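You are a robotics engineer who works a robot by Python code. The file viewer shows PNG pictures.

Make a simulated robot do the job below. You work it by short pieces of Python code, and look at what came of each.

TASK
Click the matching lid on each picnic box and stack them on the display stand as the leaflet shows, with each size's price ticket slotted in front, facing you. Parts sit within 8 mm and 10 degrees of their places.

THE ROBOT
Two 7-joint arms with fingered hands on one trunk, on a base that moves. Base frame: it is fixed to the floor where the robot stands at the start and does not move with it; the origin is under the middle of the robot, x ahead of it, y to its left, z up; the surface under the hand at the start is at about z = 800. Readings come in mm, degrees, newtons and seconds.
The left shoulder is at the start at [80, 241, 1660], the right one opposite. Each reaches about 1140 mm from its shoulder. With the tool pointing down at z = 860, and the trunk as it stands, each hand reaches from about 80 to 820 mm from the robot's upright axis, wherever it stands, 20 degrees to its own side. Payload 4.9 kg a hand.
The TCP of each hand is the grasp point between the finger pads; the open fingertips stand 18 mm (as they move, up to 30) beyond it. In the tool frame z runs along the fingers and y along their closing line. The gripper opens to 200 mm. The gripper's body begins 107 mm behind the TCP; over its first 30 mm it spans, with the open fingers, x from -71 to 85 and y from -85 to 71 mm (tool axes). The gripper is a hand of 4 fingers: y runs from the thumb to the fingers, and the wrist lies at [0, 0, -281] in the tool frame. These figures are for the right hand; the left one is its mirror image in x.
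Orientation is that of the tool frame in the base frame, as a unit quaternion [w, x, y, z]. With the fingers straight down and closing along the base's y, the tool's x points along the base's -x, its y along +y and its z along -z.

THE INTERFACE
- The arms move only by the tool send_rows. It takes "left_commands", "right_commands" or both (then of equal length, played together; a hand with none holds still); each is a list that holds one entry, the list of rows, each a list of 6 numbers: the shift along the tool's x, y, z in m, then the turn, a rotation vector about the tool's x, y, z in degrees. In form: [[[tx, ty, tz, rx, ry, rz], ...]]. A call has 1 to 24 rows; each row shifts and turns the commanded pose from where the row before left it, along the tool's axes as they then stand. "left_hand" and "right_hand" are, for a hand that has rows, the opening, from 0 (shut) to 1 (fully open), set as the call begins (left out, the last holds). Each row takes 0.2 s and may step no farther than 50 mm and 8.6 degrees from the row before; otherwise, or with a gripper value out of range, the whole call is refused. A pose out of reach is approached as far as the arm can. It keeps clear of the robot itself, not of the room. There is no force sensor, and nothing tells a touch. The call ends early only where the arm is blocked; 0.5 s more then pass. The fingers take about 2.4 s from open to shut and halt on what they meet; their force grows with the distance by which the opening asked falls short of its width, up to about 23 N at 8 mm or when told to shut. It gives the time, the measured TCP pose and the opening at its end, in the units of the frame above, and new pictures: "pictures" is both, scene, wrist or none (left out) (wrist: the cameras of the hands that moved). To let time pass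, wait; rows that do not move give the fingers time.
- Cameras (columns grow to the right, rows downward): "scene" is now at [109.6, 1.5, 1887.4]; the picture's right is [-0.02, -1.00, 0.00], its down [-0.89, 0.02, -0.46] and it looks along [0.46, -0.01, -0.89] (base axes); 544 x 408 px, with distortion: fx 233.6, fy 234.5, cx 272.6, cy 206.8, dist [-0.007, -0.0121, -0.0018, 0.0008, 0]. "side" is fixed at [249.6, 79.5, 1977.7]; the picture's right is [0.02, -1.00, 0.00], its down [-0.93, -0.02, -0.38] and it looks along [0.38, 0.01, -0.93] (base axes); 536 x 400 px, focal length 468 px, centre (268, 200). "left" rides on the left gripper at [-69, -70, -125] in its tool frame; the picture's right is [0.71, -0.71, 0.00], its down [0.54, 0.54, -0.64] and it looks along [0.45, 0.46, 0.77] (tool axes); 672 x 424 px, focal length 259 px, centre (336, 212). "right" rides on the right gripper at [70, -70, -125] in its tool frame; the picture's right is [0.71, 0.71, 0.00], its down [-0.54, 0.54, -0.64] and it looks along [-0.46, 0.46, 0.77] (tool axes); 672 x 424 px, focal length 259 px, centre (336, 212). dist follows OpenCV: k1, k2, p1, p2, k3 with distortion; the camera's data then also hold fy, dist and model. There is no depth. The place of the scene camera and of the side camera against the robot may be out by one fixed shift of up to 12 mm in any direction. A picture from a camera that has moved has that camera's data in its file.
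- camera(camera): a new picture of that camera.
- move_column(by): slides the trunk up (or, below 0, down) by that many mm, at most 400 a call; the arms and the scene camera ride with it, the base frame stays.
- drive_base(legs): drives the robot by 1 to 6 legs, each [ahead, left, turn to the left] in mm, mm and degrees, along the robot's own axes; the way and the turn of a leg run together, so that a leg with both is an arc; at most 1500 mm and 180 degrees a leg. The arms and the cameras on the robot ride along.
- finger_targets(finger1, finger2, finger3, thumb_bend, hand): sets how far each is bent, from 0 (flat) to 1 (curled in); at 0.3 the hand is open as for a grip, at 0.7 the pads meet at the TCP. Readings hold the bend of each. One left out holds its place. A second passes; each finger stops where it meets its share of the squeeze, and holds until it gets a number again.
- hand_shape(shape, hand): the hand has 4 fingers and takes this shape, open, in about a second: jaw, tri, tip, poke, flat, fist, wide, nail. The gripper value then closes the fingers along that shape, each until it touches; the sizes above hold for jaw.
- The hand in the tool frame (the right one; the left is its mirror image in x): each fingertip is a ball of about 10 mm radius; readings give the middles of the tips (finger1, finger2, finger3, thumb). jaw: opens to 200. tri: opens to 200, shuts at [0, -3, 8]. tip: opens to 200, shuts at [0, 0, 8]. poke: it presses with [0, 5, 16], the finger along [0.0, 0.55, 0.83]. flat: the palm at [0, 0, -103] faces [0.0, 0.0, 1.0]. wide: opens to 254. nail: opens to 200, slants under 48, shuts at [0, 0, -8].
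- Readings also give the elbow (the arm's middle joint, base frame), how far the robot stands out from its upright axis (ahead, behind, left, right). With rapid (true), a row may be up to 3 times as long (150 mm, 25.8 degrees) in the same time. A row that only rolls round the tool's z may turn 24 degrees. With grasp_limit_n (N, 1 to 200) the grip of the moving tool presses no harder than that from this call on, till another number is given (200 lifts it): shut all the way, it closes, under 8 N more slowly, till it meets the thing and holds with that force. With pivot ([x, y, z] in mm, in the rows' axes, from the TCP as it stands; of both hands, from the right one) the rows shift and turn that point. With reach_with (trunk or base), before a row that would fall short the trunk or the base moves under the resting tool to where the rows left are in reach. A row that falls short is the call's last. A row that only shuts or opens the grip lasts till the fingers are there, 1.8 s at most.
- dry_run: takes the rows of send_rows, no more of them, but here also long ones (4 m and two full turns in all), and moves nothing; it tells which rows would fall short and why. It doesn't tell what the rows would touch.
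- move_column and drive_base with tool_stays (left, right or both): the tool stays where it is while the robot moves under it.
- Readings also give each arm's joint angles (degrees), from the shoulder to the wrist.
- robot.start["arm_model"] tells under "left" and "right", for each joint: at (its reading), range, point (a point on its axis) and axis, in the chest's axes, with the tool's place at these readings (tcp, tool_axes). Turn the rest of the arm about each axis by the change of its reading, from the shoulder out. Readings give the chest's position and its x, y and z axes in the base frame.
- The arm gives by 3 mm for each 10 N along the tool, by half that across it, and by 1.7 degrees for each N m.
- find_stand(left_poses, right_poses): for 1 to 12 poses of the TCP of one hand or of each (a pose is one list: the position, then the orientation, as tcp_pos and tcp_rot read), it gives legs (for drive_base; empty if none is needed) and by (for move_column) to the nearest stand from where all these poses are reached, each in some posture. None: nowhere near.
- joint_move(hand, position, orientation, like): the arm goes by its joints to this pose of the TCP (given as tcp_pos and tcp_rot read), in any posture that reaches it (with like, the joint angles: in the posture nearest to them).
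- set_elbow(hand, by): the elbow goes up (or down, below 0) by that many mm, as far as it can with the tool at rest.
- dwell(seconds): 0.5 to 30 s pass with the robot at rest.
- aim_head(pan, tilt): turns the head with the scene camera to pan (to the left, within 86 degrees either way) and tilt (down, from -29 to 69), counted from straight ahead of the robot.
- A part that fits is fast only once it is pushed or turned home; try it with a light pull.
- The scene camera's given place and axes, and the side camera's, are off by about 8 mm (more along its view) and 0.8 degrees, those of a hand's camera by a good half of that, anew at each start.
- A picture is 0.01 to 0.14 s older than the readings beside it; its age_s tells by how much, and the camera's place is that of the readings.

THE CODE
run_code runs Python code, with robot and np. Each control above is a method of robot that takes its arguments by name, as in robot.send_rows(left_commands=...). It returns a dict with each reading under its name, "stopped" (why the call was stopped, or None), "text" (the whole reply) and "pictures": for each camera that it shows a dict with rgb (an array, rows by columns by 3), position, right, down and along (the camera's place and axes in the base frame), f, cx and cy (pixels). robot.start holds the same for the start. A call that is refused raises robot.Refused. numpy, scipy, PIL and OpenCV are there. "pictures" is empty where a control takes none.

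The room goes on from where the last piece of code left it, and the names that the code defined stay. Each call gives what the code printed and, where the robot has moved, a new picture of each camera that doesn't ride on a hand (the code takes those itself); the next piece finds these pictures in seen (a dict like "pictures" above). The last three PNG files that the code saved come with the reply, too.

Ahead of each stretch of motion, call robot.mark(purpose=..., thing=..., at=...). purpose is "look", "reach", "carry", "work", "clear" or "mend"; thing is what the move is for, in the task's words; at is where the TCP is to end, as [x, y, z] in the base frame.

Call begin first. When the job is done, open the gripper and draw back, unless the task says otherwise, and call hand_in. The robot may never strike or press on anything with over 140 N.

Request:
begin()

```text
The code runs in /workdir/runs/start0.
time_s: 0.0
left_tcp_pos: [476.2, 468.9, 1065.3]
left_tcp_rot: [-0.001, 0.0, 1.0, 0.0]
left_grip_width: 199.7
left_shape: jaw
left_bend: [0.3, 0.3, 0.3, 0.3]
left_fingertips: [[-110.2, 0.5, 7.6], [0.3, 109.9, 7.0], [109.4, 0.4, 7.8], [0.8, -110.5, 7.9]]
left_joint angles: [26.5, 2.4, 3.6, 112.0, -0.1, -114.3, 59.8]
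left_elbow: [133.0, 269.1, 1214.5]
right_tcp_pos: [584.9, 54.0, 1065.4]
right_tcp_rot: [-0.001, 0.0, 1.0, -0.001]
right_grip_width: 199.8
right_shape: jaw
right_bend: [0.3, 0.3, 0.3, 0.3]
right_fingertips: [[109.4, 0.3, 7.9], [0.2, 109.0, 8.6], [-109.0, -0.3, 8.3], [0.0, -109.8, 8.3]]
right_joint angles: [-43.0, 18.7, 16.1, 91.7, -5.4, -109.5, -64.2]
right_elbow: [217.6, -125.7, 1250.6]
trunk travel left (down, up): [-678.0, 162.0]
robot x, y, heading: [5.1, 1.2, 0.4]
stands out: [705.0, 300.0, 590.0, 349.0]
chest position: [4.5, 2.9, 1659.9]
chest axes: [[1.0, 0.0, -0.0031], [0.0, 1.0, -0.0015], [0.0031, 0.0015, 1.0]]
head pan, tilt: [-1.0, 62.7]
at 0 s; pictures: scene, side
```

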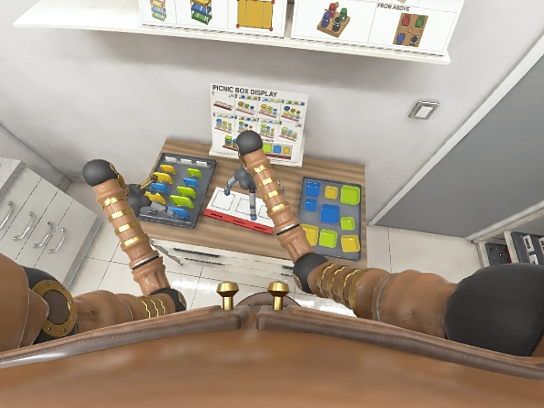

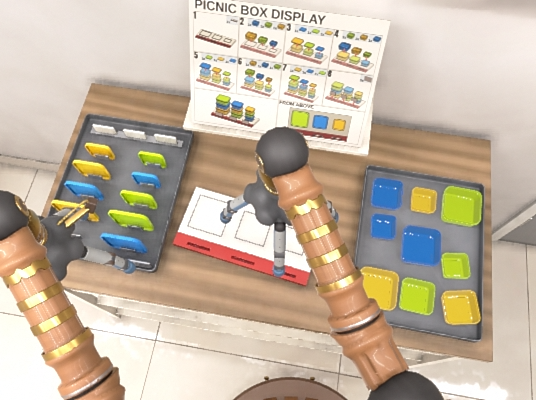

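```python
from PIL import Image
import cv2, os, json
print(os.getcwd())
print({k:v for k,v in robot.start.items() if k not in ('pictures','text')})
P={}
for c in ['scene','side','left','right']:
    r=robot.camera(camera=c)
    P[c]=r['pictures'][c]
    print(c,{k:v for k,v in P[c].items() if k!='rgb'})
def save(img,name,s=1,box=None):
    im=Image.fromarray(np.asarray(img).astype(np.uint8))
    if box: im=im.crop(box)
    if s!=1: im=im.resize((int(im.width*s),int(im.height*s)),Image.LANCZOS)
    im.save(name)
save(P['side']['rgb'],'side.png',3)
save(P['left']['rgb'],'left.png',2)
save(P['right']['rgb'],'right.png',2)
```

```text
/workdir/runs/start0
{'stopped': None, 'time_s': 0.0, 'left_tcp_pos': [476.2, 468.9, 1065.3], 'left_tcp_rot': [-0.001, 0.0, 1.0, 0.0], 'left_grip_width': 199.7, 'left_shape': 'jaw', 'left_bend': [0.3, 0.3, 0.3, 0.3], 'left_fingertips': [[-110.2, 0.5, 7.6], [0.3, 109.9, 7.0], [109.4, 0.4, 7.8], [0.8, -110.5, 7.9]], 'left_joint angles': [26.5, 2.4, 3.6, 112.0, -0.1, -114.3, 59.8], 'left_elbow': [133.0, 269.1, 1214.5], 'right_tcp_pos': [584.9, 54.0, 1065.4], 'right_tcp_rot': [-0.001, 0.0, 1.0, -0.001], 'right_grip_width': 199.8, 'right_shape': 'jaw', 'right_bend': [0.3, 0.3, 0.3, 0.3], 'right_fingertips': [[109.4, 0.3, 7.9], [0.2, 109.0, 8.6], [-109.0, -0.3, 8.3], [0.0, -109.8, 8.3]], 'right_joint angles': [-43.0, 18.7, 16.1, 91.7, -5.4, -109.5, -64.2], 'right_elbow': [217.6, -125.7, 1250.6], 'trunk travel left (down, up)': [-678.0, 162.0], 'robot x, y, heading': [5.1, 1.2, 0.4], 'stands out': [705.0, 300.0, 590.0, 349.0], 'chest position': [4.5, 2.9, 1659.9], 'chest axes': [[1.0, 0.0, -0.0031], [0.0, 1.0, -0.0015], [0.0031, 0.0015, 1.0]], 'head pan, tilt': [-1.0, 62.7], 'arm_model': {'left': {'at': [26.54, 2.42, 3.59, 112.02, -0.13, -114.32, 59.82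], 'range': [[-107.0, 107.0], [-66.0, 124.0], [-147.0, 147.0], [2.0, 147.0], [-164.0, 164.0], [-115.0, 115.0], [-172.0, 172.0]], 'point': [[74.5, 238.2, 111.1], [74.9, 238.4, 0.7], [80.3, 241.2, -133.3], [128.9, 268.3, -444.1], [247.7, 337.3, -426.7], [468.2, 465.6, -309.7], [468.6, 465.8, -379.7]], 'axis': [[-0.0031, -0.0015, 1.0], [0.4468, -0.8946, 0.0], [-0.0409, -0.0204, 0.999], [0.5019, -0.8649, 0.0029], [-0.7856, -0.4572, -0.4168], [0.5027, -0.8645, 0.0008], [-0.0052, -0.0021, 1.0]], 'slides': [False, False, False, False, False, False, False], 'tcp': [469.7, 466.2, -590.4], 'tool_axes': [[-1.0, 0.0, -0.0052], [0.0, 1.0, 0.0021], [0.0052, 0.0021, -1.0]]}, 'right': {'at': [-42.98, 18.69, 16.12, 91.67, -5.44, -109.47, -64.16], 'range': [[-107.0, 107.0], [-66.0, 124.0], [-147.0, 147.0], [2.0, 147.0], [-164.0, 164.0], [-115.0, 115.0], [-172.0, 172.0]], 'point': [[74.5, -243.6, 110.3], [74.9, -243.5, 0.0], [106.7, -214.0, -126.9], [216.4, -127.9, -410.3], [339.1, -64.1, -404.3], [576.8, 51.0, -309.3], [577.2, 51.2, -379.3]], 'axis': [[0.0031, 0.0015, -1.0], [0.6817, -0.7316, 0.001], [0.2374, 0.2199, -0.9462], [0.4627, -0.882, -0.0889], [0.8469, 0.4101, 0.3385], [0.4358, -0.9001, 0.0003], [0.0051, 0.0021, -1.0]], 'slides': [False, False, False, False, False, False, False], 'tcp': [578.2, 51.6, -590.0], 'tool_axes': [[-1.0, 0.0001, -0.0051], [0.0001, 1.0, 0.0021], [0.0051, 0.0021, -1.0]]}}}
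scene {'position': array([1.0960e+02, 1.5000e+00, 1.8874e+03]), 'right': array([-0.0183, -0.9998,  0.0016]), 'down': array([-0.8902,  0.0156, -0.4552]), 'along': array([ 0.4551, -0.0097, -0.8904]), 'f': 233.6, 'cx': 272.6, 'cy': 206.8, 'fy': 234.5, 'dist': array([-0.007 , -0.0121, -0.0018,  0.0008,  0.    ]), 'model': 'radial', 'age_s': 0.031}
side {'position': array([ 249.6,   79.5, 1977.7]), 'right': array([ 0.0179, -0.9998,  0.    ]), 'down': array([-0.9254, -0.0165, -0.3786]), 'along': array([ 0.3785,  0.0068, -0.9256]), 'f': 468.5, 'cx': 268.0, 'cy': 200.0, 'age_s': 0.049}
left {'position': array([ 546.5,  400.4, 1190. ]), 'right': array([-0.7076, -0.7066,  0.0034]), 'down': array([-0.5398,  0.5436,  0.6428]), 'along': array([-0.4561,  0.453 , -0.7661]), 'f': 258.6, 'cx': 336.0, 'cy': 212.0, 'age_s': 0.051}
right {'position': array([ 515.2,  -14.8, 1192.1]), 'right': array([-0.7084,  0.7058, -0.    ]), 'down': array([0.5421, 0.5441, 0.6404]), 'along': array([ 0.452 ,  0.4537, -0.768 ]), 'f': 258.6, 'cx': 336.0, 'cy': 212.0, 'age_s': 0.041}
at 0 s; pictures: side.png, left.png, right.png
```

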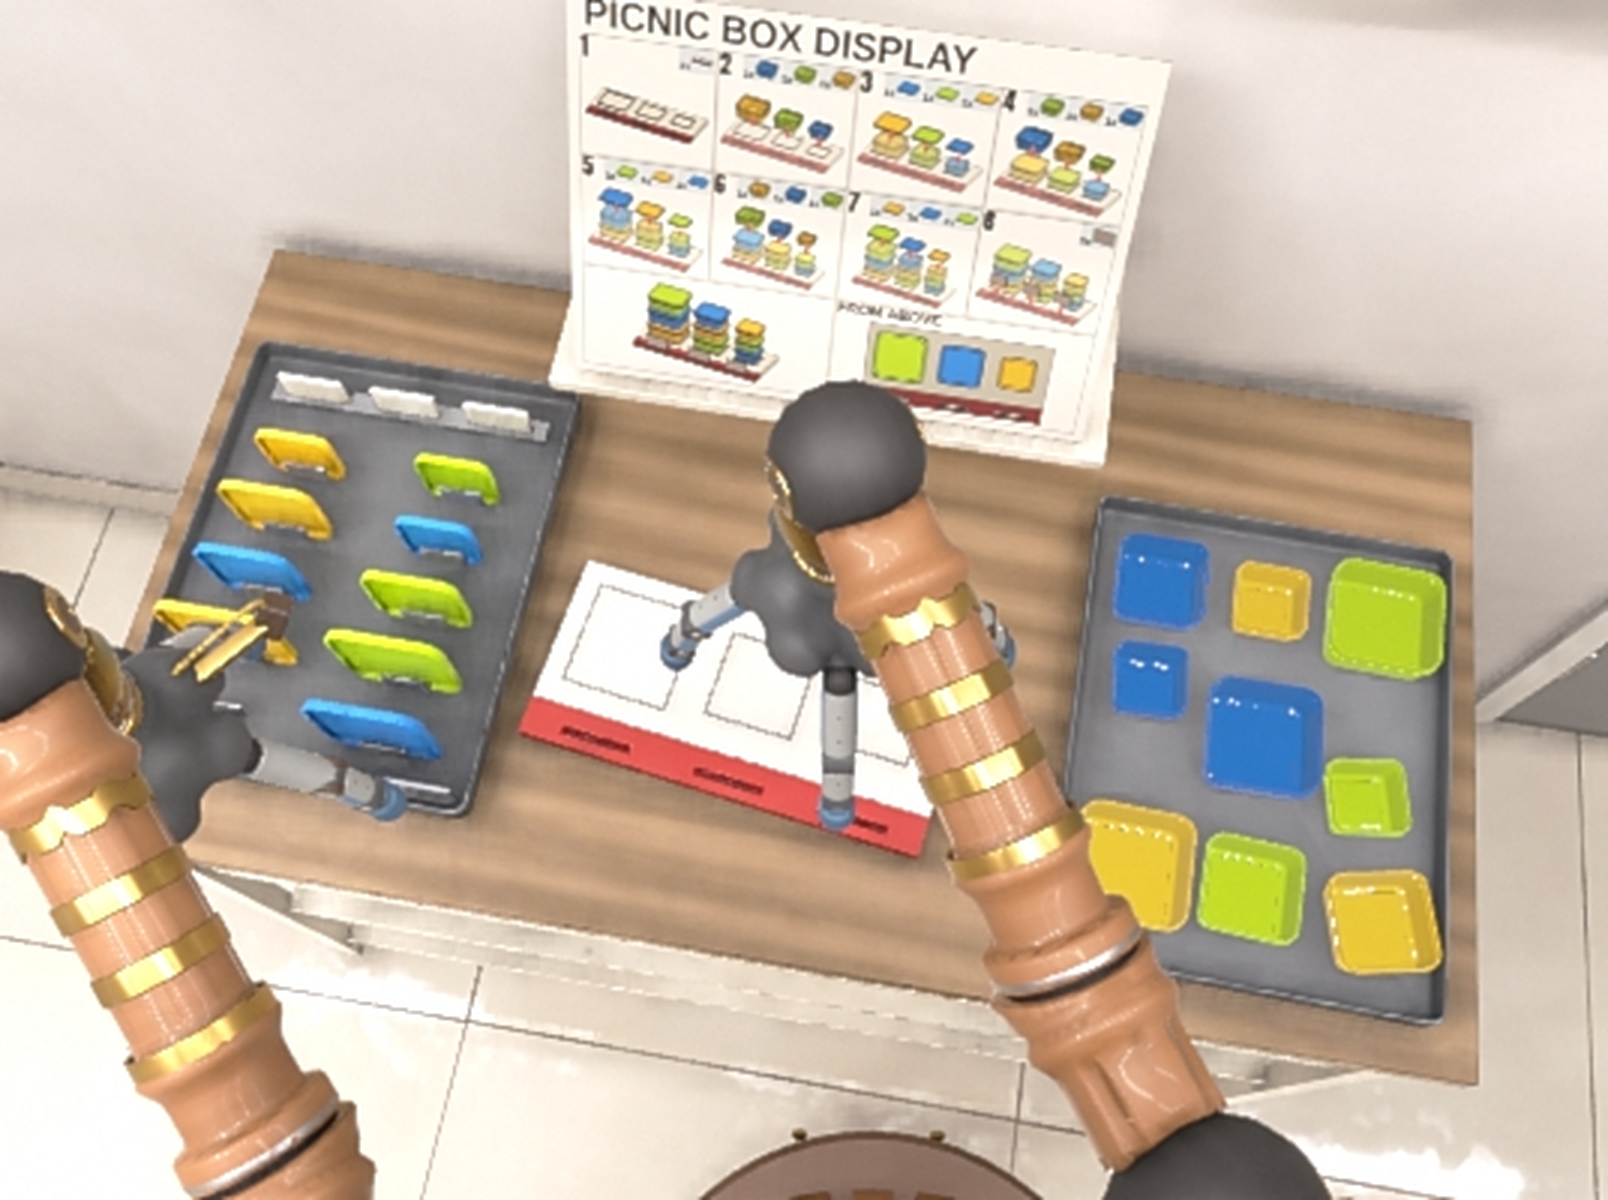

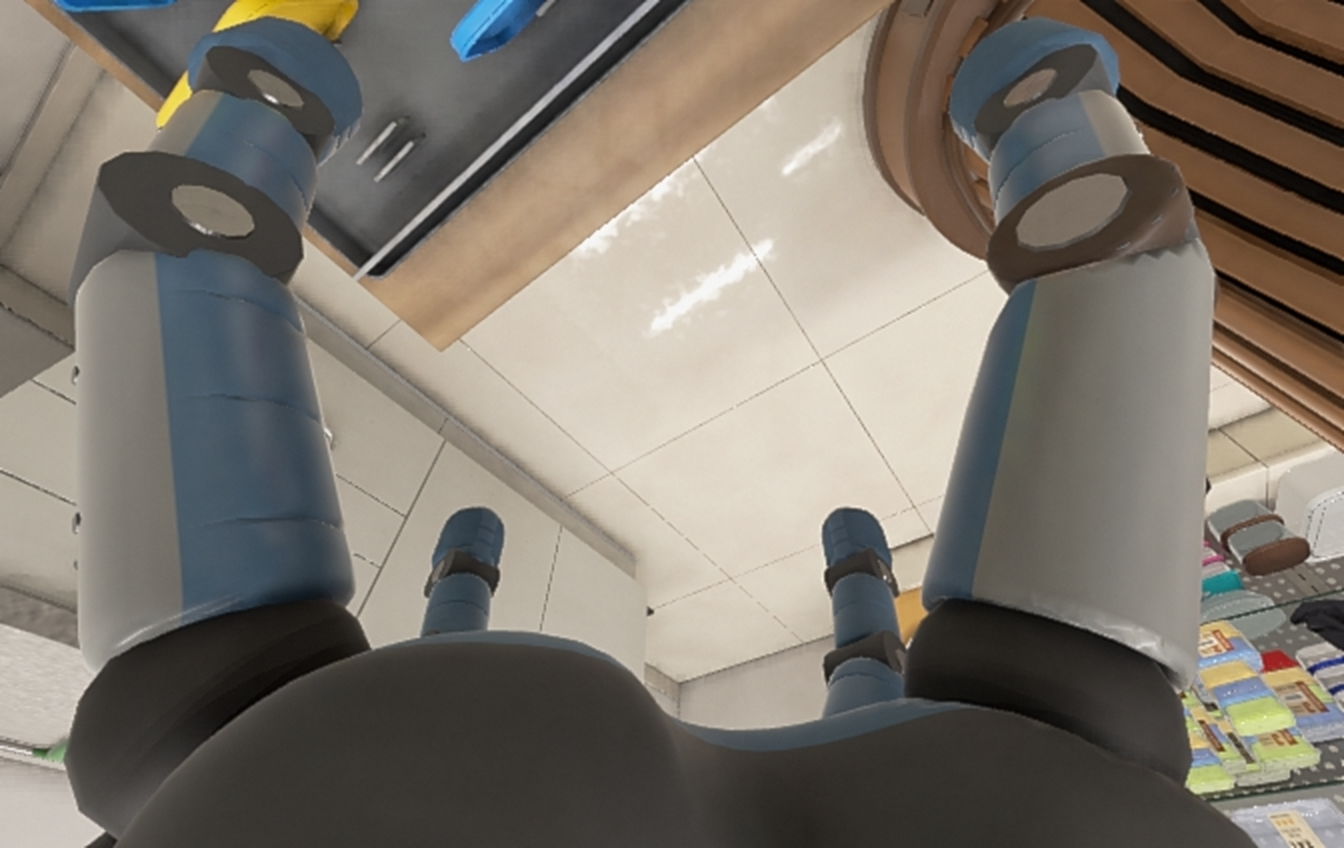

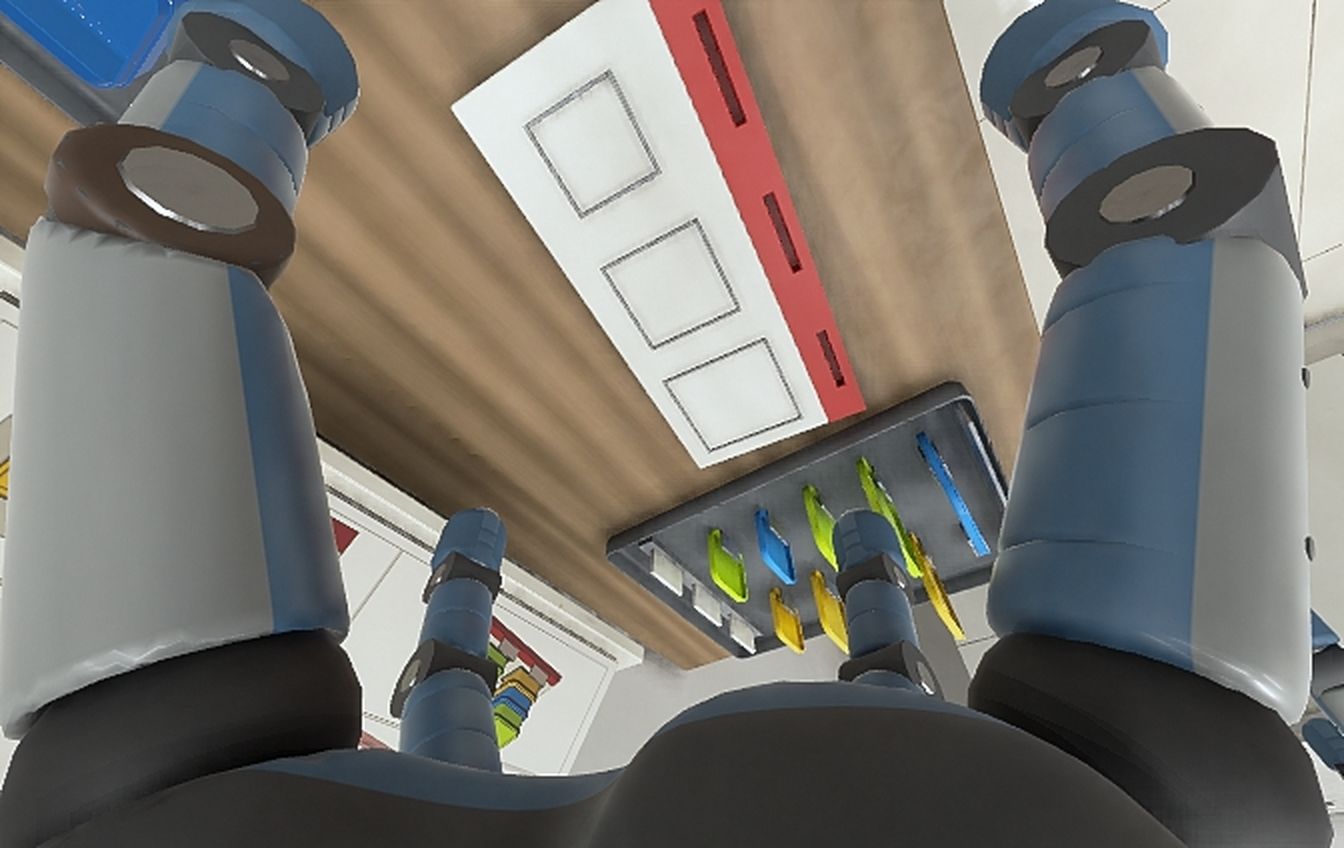

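```python
def avgpic(c,n=6):
    acc=None
    for i in range(n):
        p=robot.camera(camera=c)['pictures'][c]
        acc=p['rgb'].astype(float) if acc is None else acc+p['rgb']
    p=dict(p); p['rgb']=(acc/n).round().astype(np.uint8); return p
S0=avgpic('side',8); C0=avgpic('scene',8); R0=avgpic('right',3); L0=avgpic('left',3)
save(S0['rgb'],'a.png',7,(180,0,395,160))
save(S0['rgb'],'b.png',7,(40,105,205,280))
save(C0['rgb'],'c.png',6,(130,70,380,270))
```

```text
at 0 s; pictures: a.png, b.png, c.png
```

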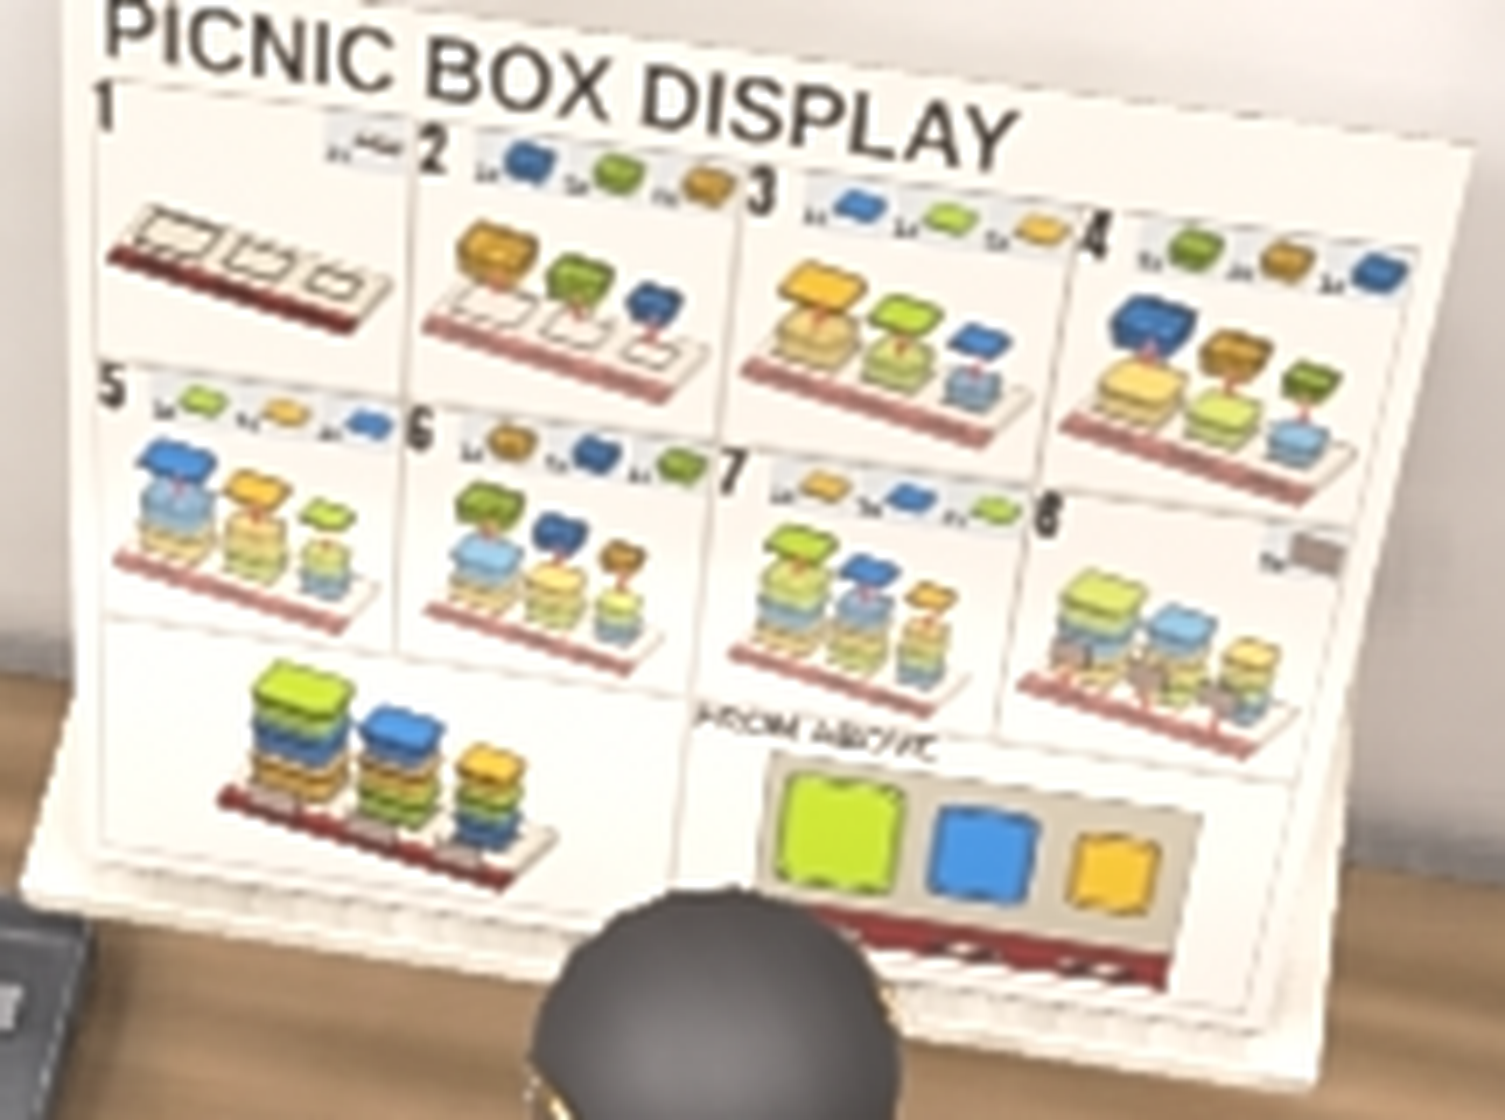

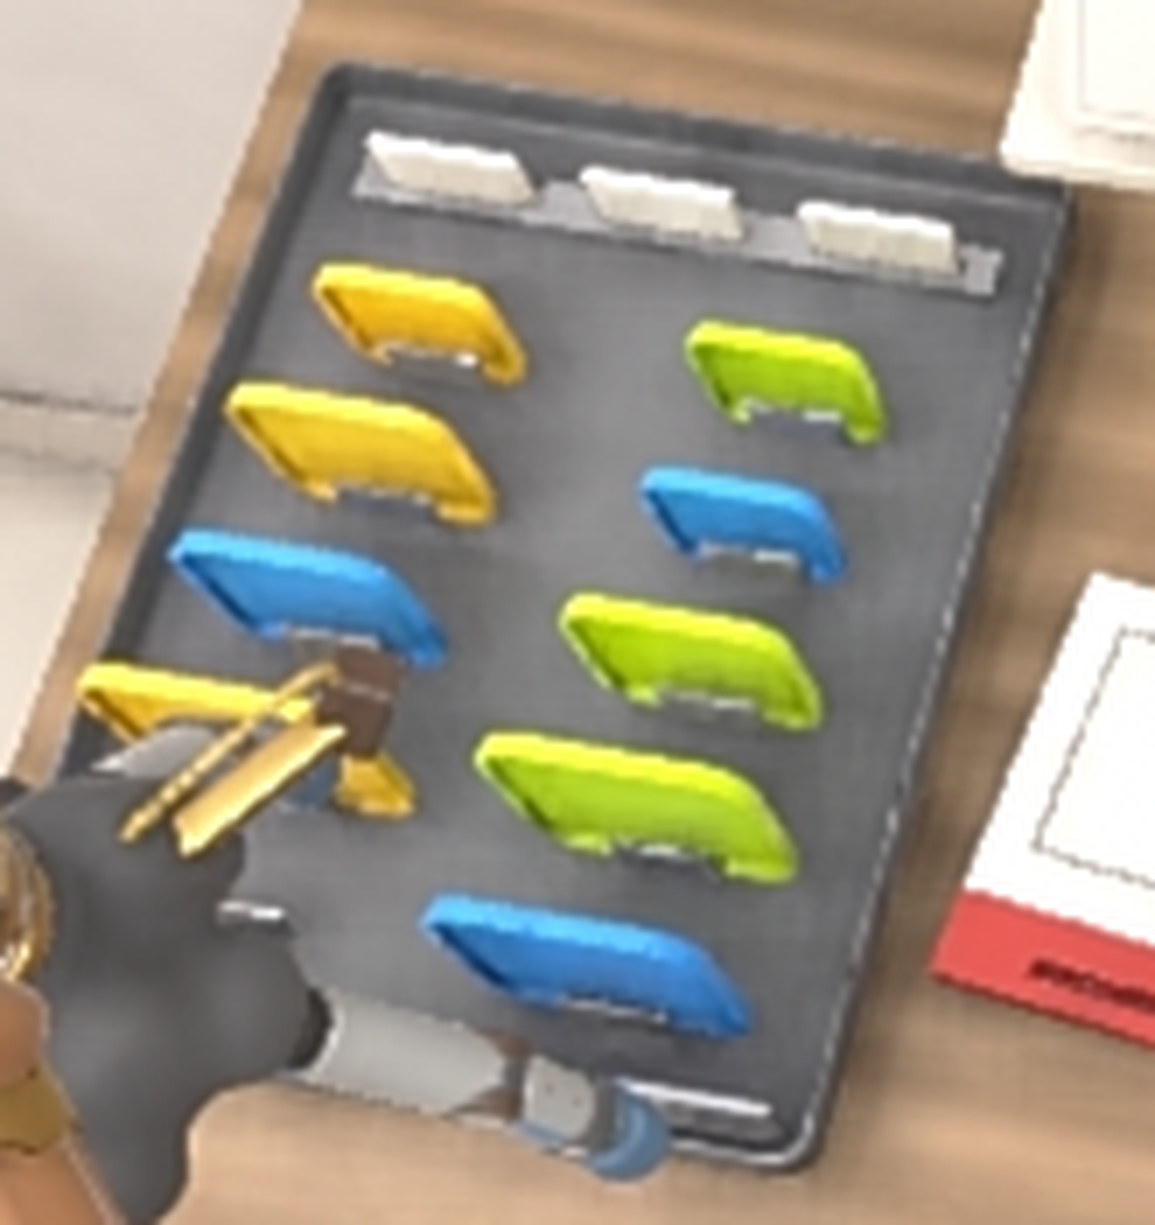

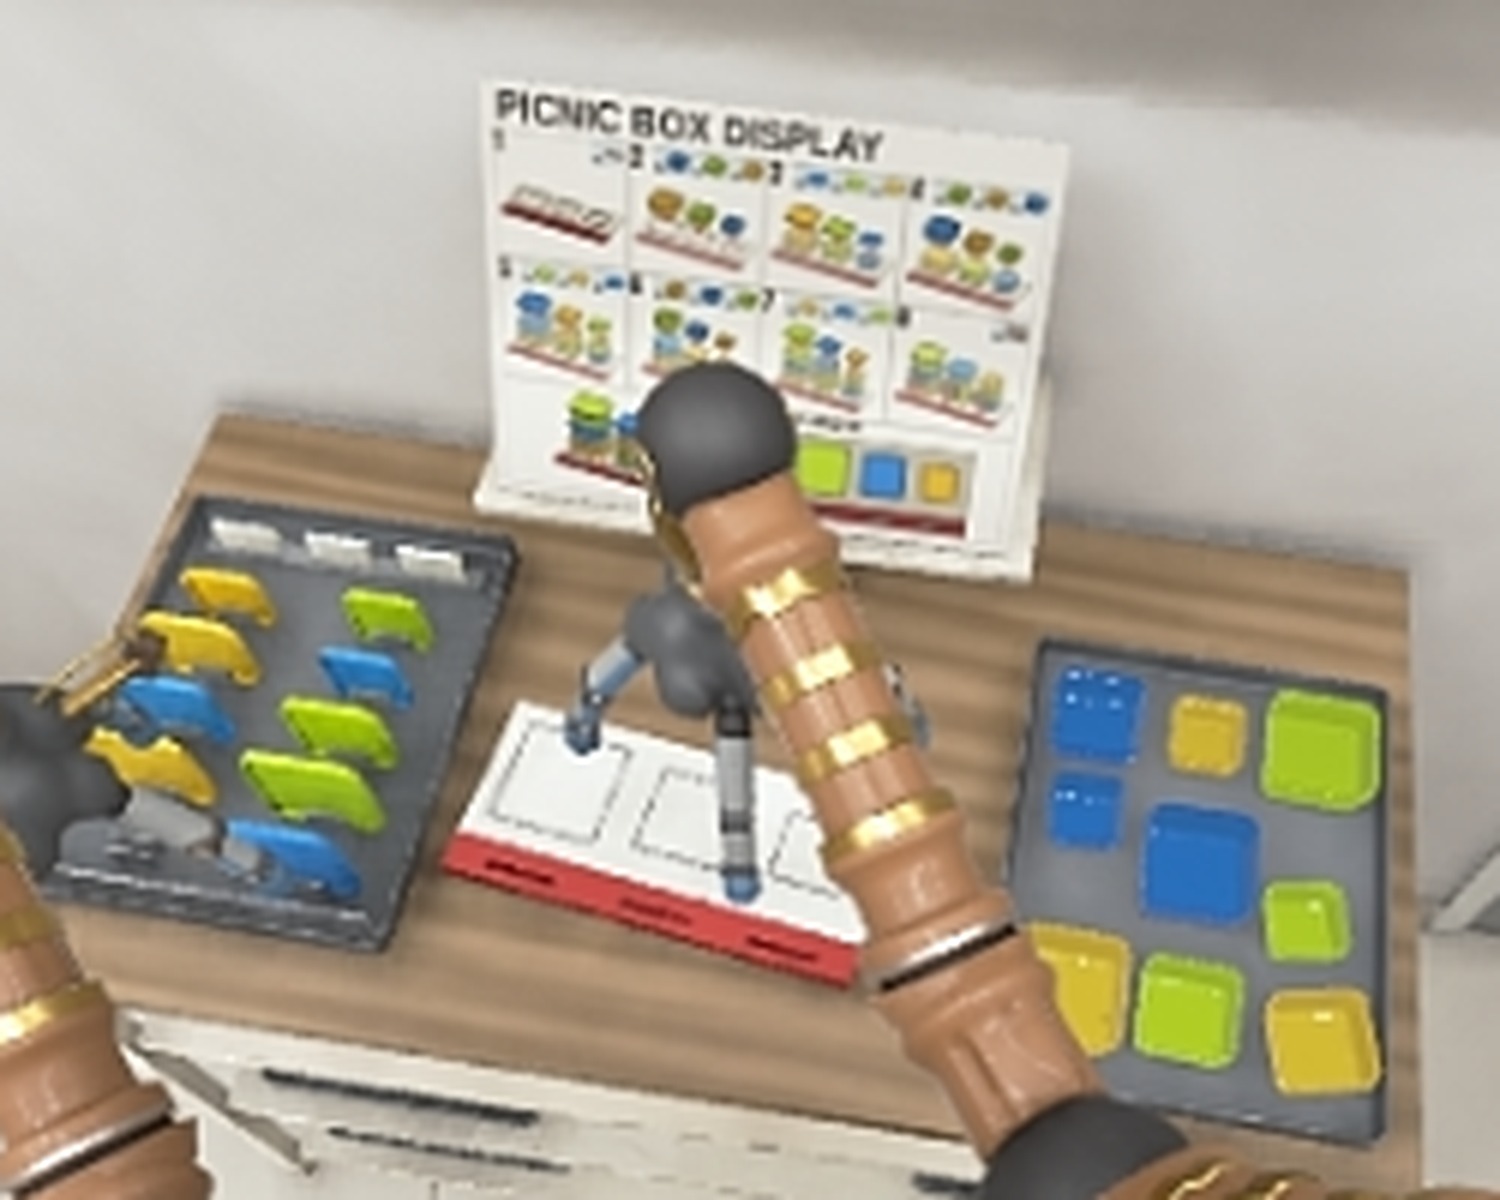

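```python
save(R0['rgb'],'a.png',7,(295,180,515,340))
save(L0['rgb'],'b.png',5,(0,0,340,150))
save(S0['rgb'],'c.png',7,(345,155,495,350))
```

```text
at 0 s; pictures: a.png, b.png, c.png
```

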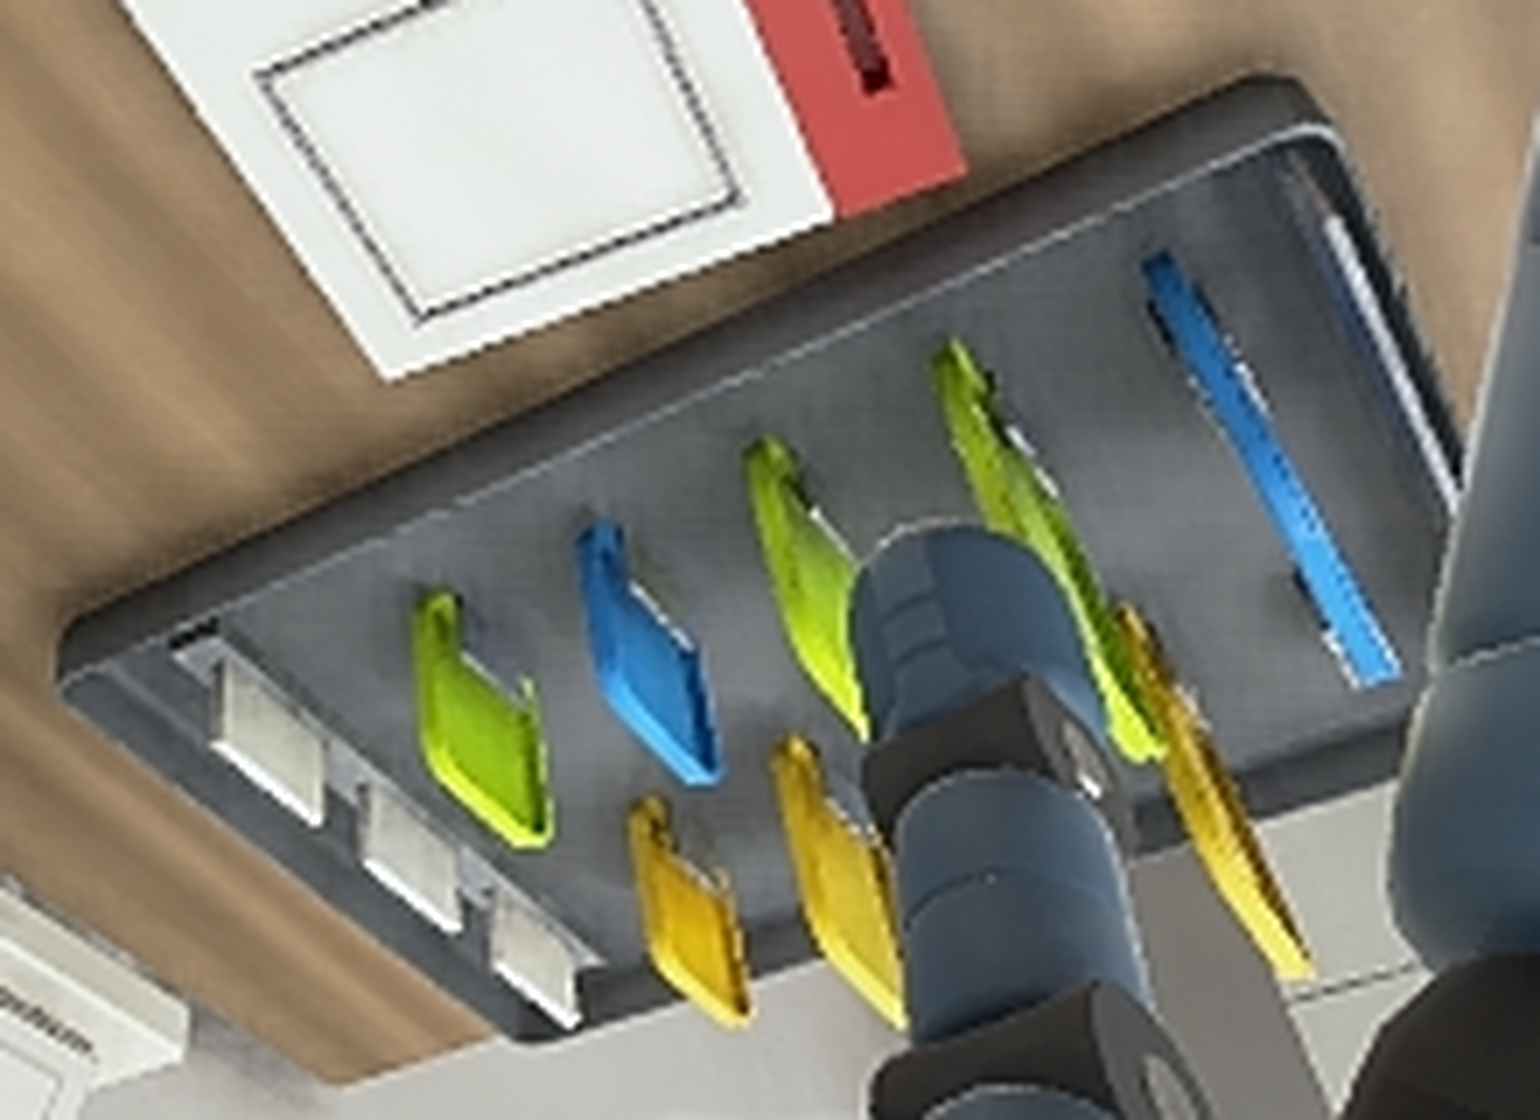

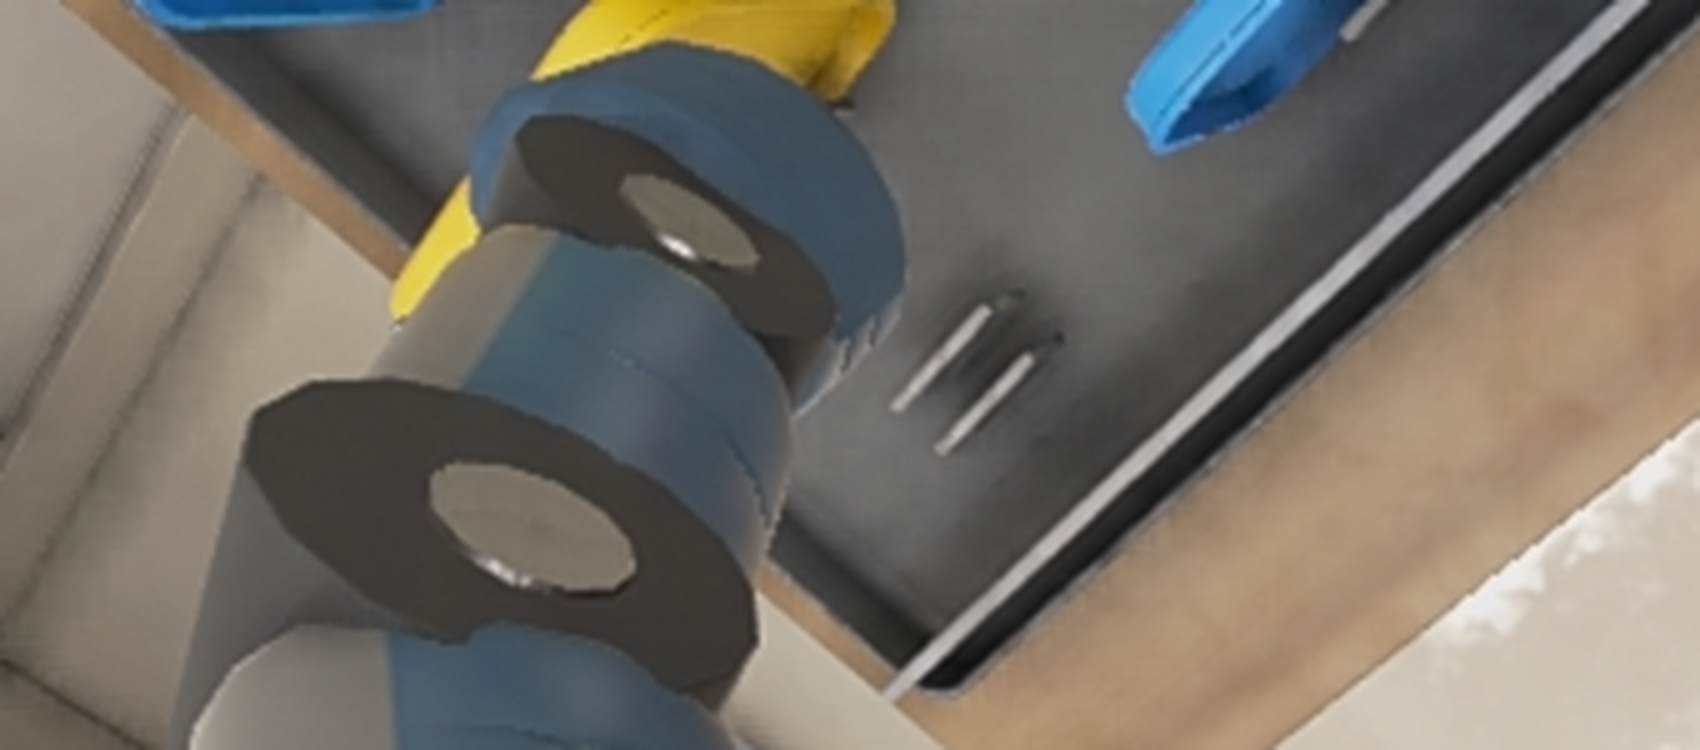

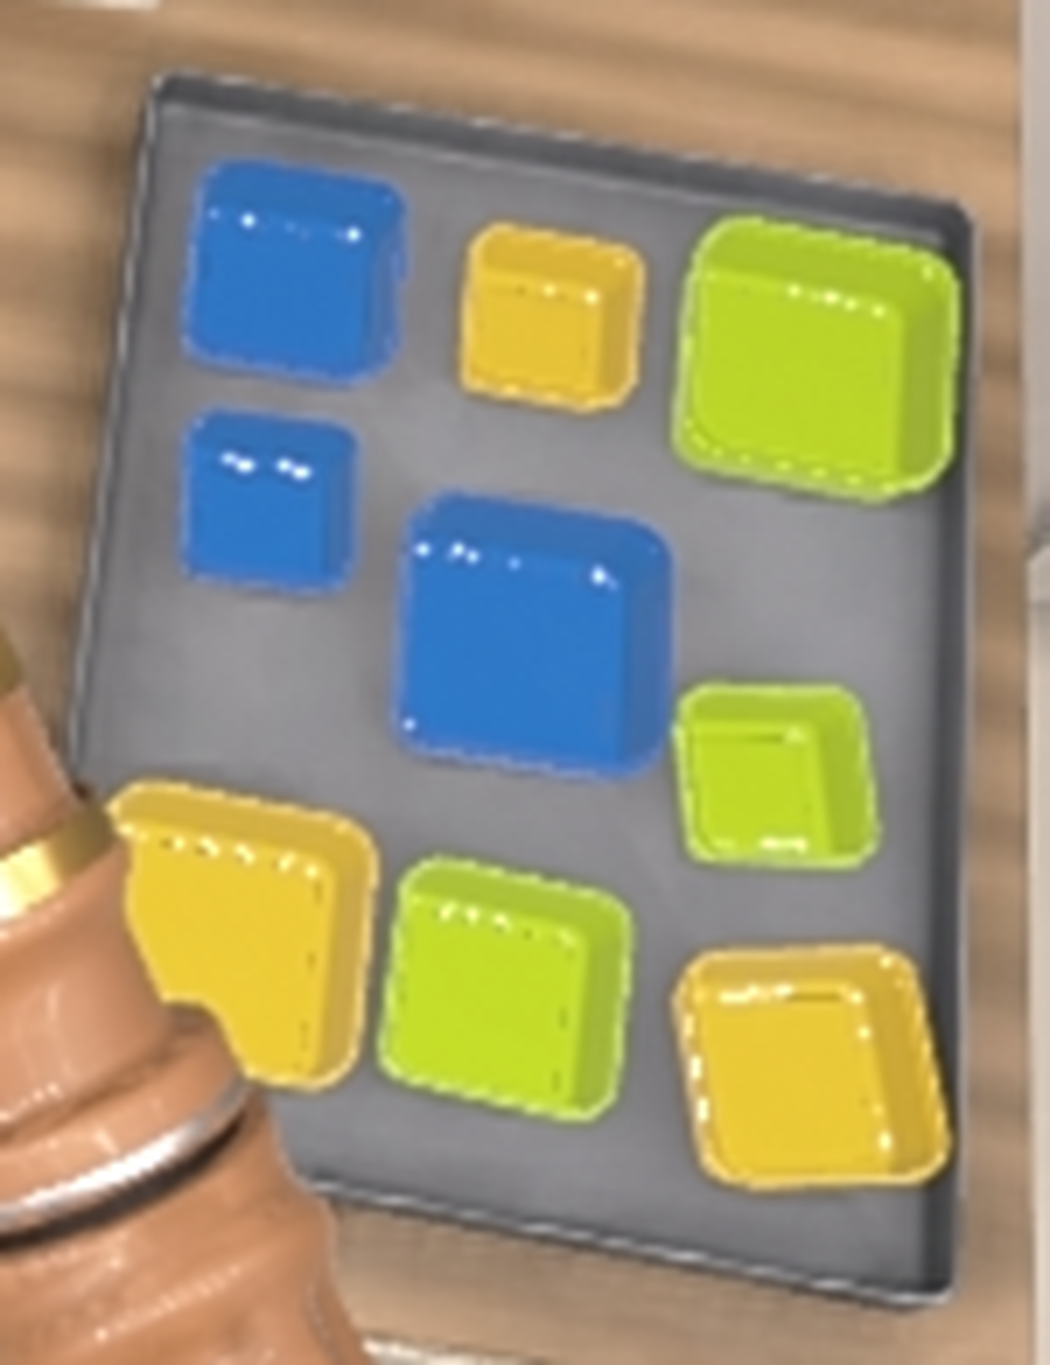

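```python
from scipy.spatial.transform import Rotation as Rot, Slerp
from scipy.optimize import least_squares
from scipy import ndimage as ndi
np.set_printoptions(precision=2,suppress=True,linewidth=160)
def camR(p):
    M=np.array([p['right'],p['down'],p['along']],float).T
    u,s,vt=np.linalg.svd(M); return u@vt
def proj(p,X):
    X=np.atleast_2d(np.asarray(X,float)); Y=(X-p['position'])@camR(p)
    x=Y[:,0]/Y[:,2]; y=Y[:,1]/Y[:,2]
    if 'dist' in p and p['dist'] is not None:
        k1,k2,p1,p2,k3=p['dist']; r2=x*x+y*y; k=1+k1*r2+k2*r2**2+k3*r2**3
        x,y=x*k+2*p1*x*y+p2*(r2+2*x*x), y*k+p1*(r2+2*y*y)+2*p2*x*y
    return np.c_[p['f']*x+p['cx'],p.get('fy',p['f'])*y+p['cy']]
def ray(p,uv):
    uv=np.atleast_2d(np.asarray(uv,float))
    x=(uv[:,0]-p['cx'])/p['f']; y=(uv[:,1]-p['cy'])/p.get('fy',p['f'])
    if 'dist' in p and p['dist'] is not None:
        k1,k2,p1,p2,k3=p['dist']; x0,y0=x.copy(),y.copy()
        for i in range(10):
            r2=x*x+y*y; k=1+k1*r2+k2*r2**2+k3*r2**3
            x,y=(x0-2*p1*x*y-p2*(r2+2*x*x))/k,(y0-p1*(r2+2*y*y)-2*p2*x*y)/k
    d=np.c_[x,y,np.ones_like(x)]@camR(p).T
    return d/np.linalg.norm(d,axis=1)[:,None]
def onz(p,uv,z):
    d=ray(p,uv); t=(z-p['position'][2])/d[:,2]; return p['position']+d*t[:,None]
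def tri(obs):
    A=np.zeros((3,3)); b=np.zeros(3)
    for p,uv in obs:
        d=ray(p,uv)[0]; M=np.eye(3)-np.outer(d,d); A+=M; b+=M@p['position']
    X=np.linalg.solve(A,b)
    return X,[np.round(proj(p,X)[0]-np.array(uv),1) for p,uv in obs]
# pixel convention here: continuous coords, pixel i covers [i,i+1]
def c_(u,v,s,x0=0,y0=0): return (u/s+x0,v/s+y0)
print('stand BL',tri([(S0,c_(1095,572,7,40,105)),(R0,c_(388,381,7,295,180)),(C0,c_(520,703,6,130,70))]))
print('stand red/white L',tri([(S0,c_(962,888,7,40,105)),(R0,c_(835,218,7,295,180)),(C0,c_(456,830,6,130,70))]))
print('stand FL',tri([(S0,c_(930,975,7,40,105)),(R0,c_(968,170,7,295,180))]))
print('table BL',tri([(S0,c_(274,250,3)),(R0,c_(340,1085,7,295,180)),(C0,c_(220,414,6,130,70))]))
print('sq L BL',tri([(S0,c_(1122,628,7,40,105)),(R0,c_(420,320,7,295,180))]))
print('sq L FL',tri([(S0,c_(1035,848,7,40,105)),(R0,c_(742,200,7,295,180))]))
print('ticket3 top right',tri([(S0,c_(950,222,7,40,105)),(R0,c_(214,750,7,295,180))]))
print('ticket3 top left',tri([(S0,c_(800,205,7,40,105)),(R0,c_(320,826,7,295,180))]))
print('ticket1 top left',tri([(S0,c_(368,135,7,40,105)),(R0,c_(575,1028,7,295,180))]))
print('table corners',onz(S0,[c_(274,250,3),c_(1473,421,3),c_(1478,1084,3)],800),onz(L0,[c_(441,350,2)],800))
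for z in [800,810,820]:
    print(z,onz(R0,[c_(451,105,2),c_(701,468,2),c_(865,410,2)],z))
```

```text
stand BL (array([773.79, 286.73, 802.3 ]), [array([-0.4, -2.6]), array([-0.6,  3.1]), array([0.8, 2.4])])
stand red/white L (array([640.35, 325.59, 809.53]), [array([-0.4, -2.7]), array([-0.6,  5. ]), array([1.3, 3. ])])
stand FL (array([600.12, 334.05, 801.91]), [array([0. , 0.4]), array([-0.3,  0.4])])
table BL (array([1128.65,  635.38,  786.9 ]), [array([ 0.8, -4.4]), array([-0.5,  1.9]), array([-0. ,  3.2])])
sq L BL (array([745.93, 273.7 , 795.82]), [array([ 0.1, -0.2]), array([ 0.3, -0.2])])
sq L FL (array([650.59, 299.19, 801.68]), [array([-0. ,  0.5]), array([-0.4,  0.4])])
ticket3 top right (array([908.49, 348.4 , 830.38]), [array([ 0.6, -0.9]), array([ 1.1, -0.5])])
ticket3 top left (array([916.89, 409.77, 828.49]), [array([ 0.6, -1.1]), array([ 1.3, -0.6])])
ticket1 top left (array([944.54, 587.91, 830.96]), [array([ 0.5, -1. ]), array([ 0.9, -0.5])])
table corners [[1102.79  629.1   800.  ]
 [ 927.31 -547.38  800.  ]
 [ 325.9  -454.03  800.  ]] [[518.01 713.84 800.  ]]
800 [[656.92 -76.66 800.  ]
 [767.09 281.68 800.  ]
 [601.56 335.85 800.  ]]
810 [[653.3  -75.08 810.  ]
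 [760.67 274.12 810.  ]
 [599.36 326.9  810.  ]]
820 [[649.69 -73.5  820.  ]
 [754.24 266.56 820.  ]
 [597.15 317.96 820.  ]]
at 0 s; pictures: none, as the robot has not moved
```

```python
def rect(p,z,x0,x1,y0,y1,s=2.0,grid=50):
    # top view: up=+x, right=-y
    xs=np.arange(x1,x0,-1/s); ys=np.arange(y1,y0,-1/s)
    X,Y=np.meshgrid(xs,ys,indexing='ij')
    W=np.c_[X.ravel(),Y.ravel(),np.full(X.size,z)]
    uv=proj(p,W)-0.5
    beh=((W-p['position'])@camR(p))[:,2]<1; uv[beh]=-100
    im=cv2.remap(p['rgb'],uv[:,0].reshape(X.shape).astype(np.float32),uv[:,1].reshape(X.shape).astype(np.float32),cv2.INTER_CUBIC)
    im=np.ascontiguousarray(im)
    if grid:
        for x in range(int(np.ceil(x0/grid))*grid,int(x1),grid):
            r=int((x1-x)*s); cv2.line(im,(0,r),(12,r),(255,0,255),1); cv2.putText(im,str(x),(14,r+4),0,0.45,(255,0,255),1)
            for y in range(int(np.ceil(y0/grid))*grid,int(y1),grid):
                c=int((y1-y)*s); cv2.drawMarker(im,(c,r),(255,0,255),cv2.MARKER_CROSS,7,1)
        for y in range(int(np.ceil(y0/grid))*grid,int(y1),grid):
            c=int((y1-y)*s); cv2.putText(im,str(y),(c-14,14),0,0.45,(255,0,255),1)
    return im
save(rect(R0,805,480,820,-120,380,3),'a.png')
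save(rect(S0,835,350,860,-540,-130,2.6),'b.png')
save(rect(S0,805,540,1020,280,680,2.6),'c.png')
```

```text
at 0 s; pictures: a.png, b.png, c.png
```

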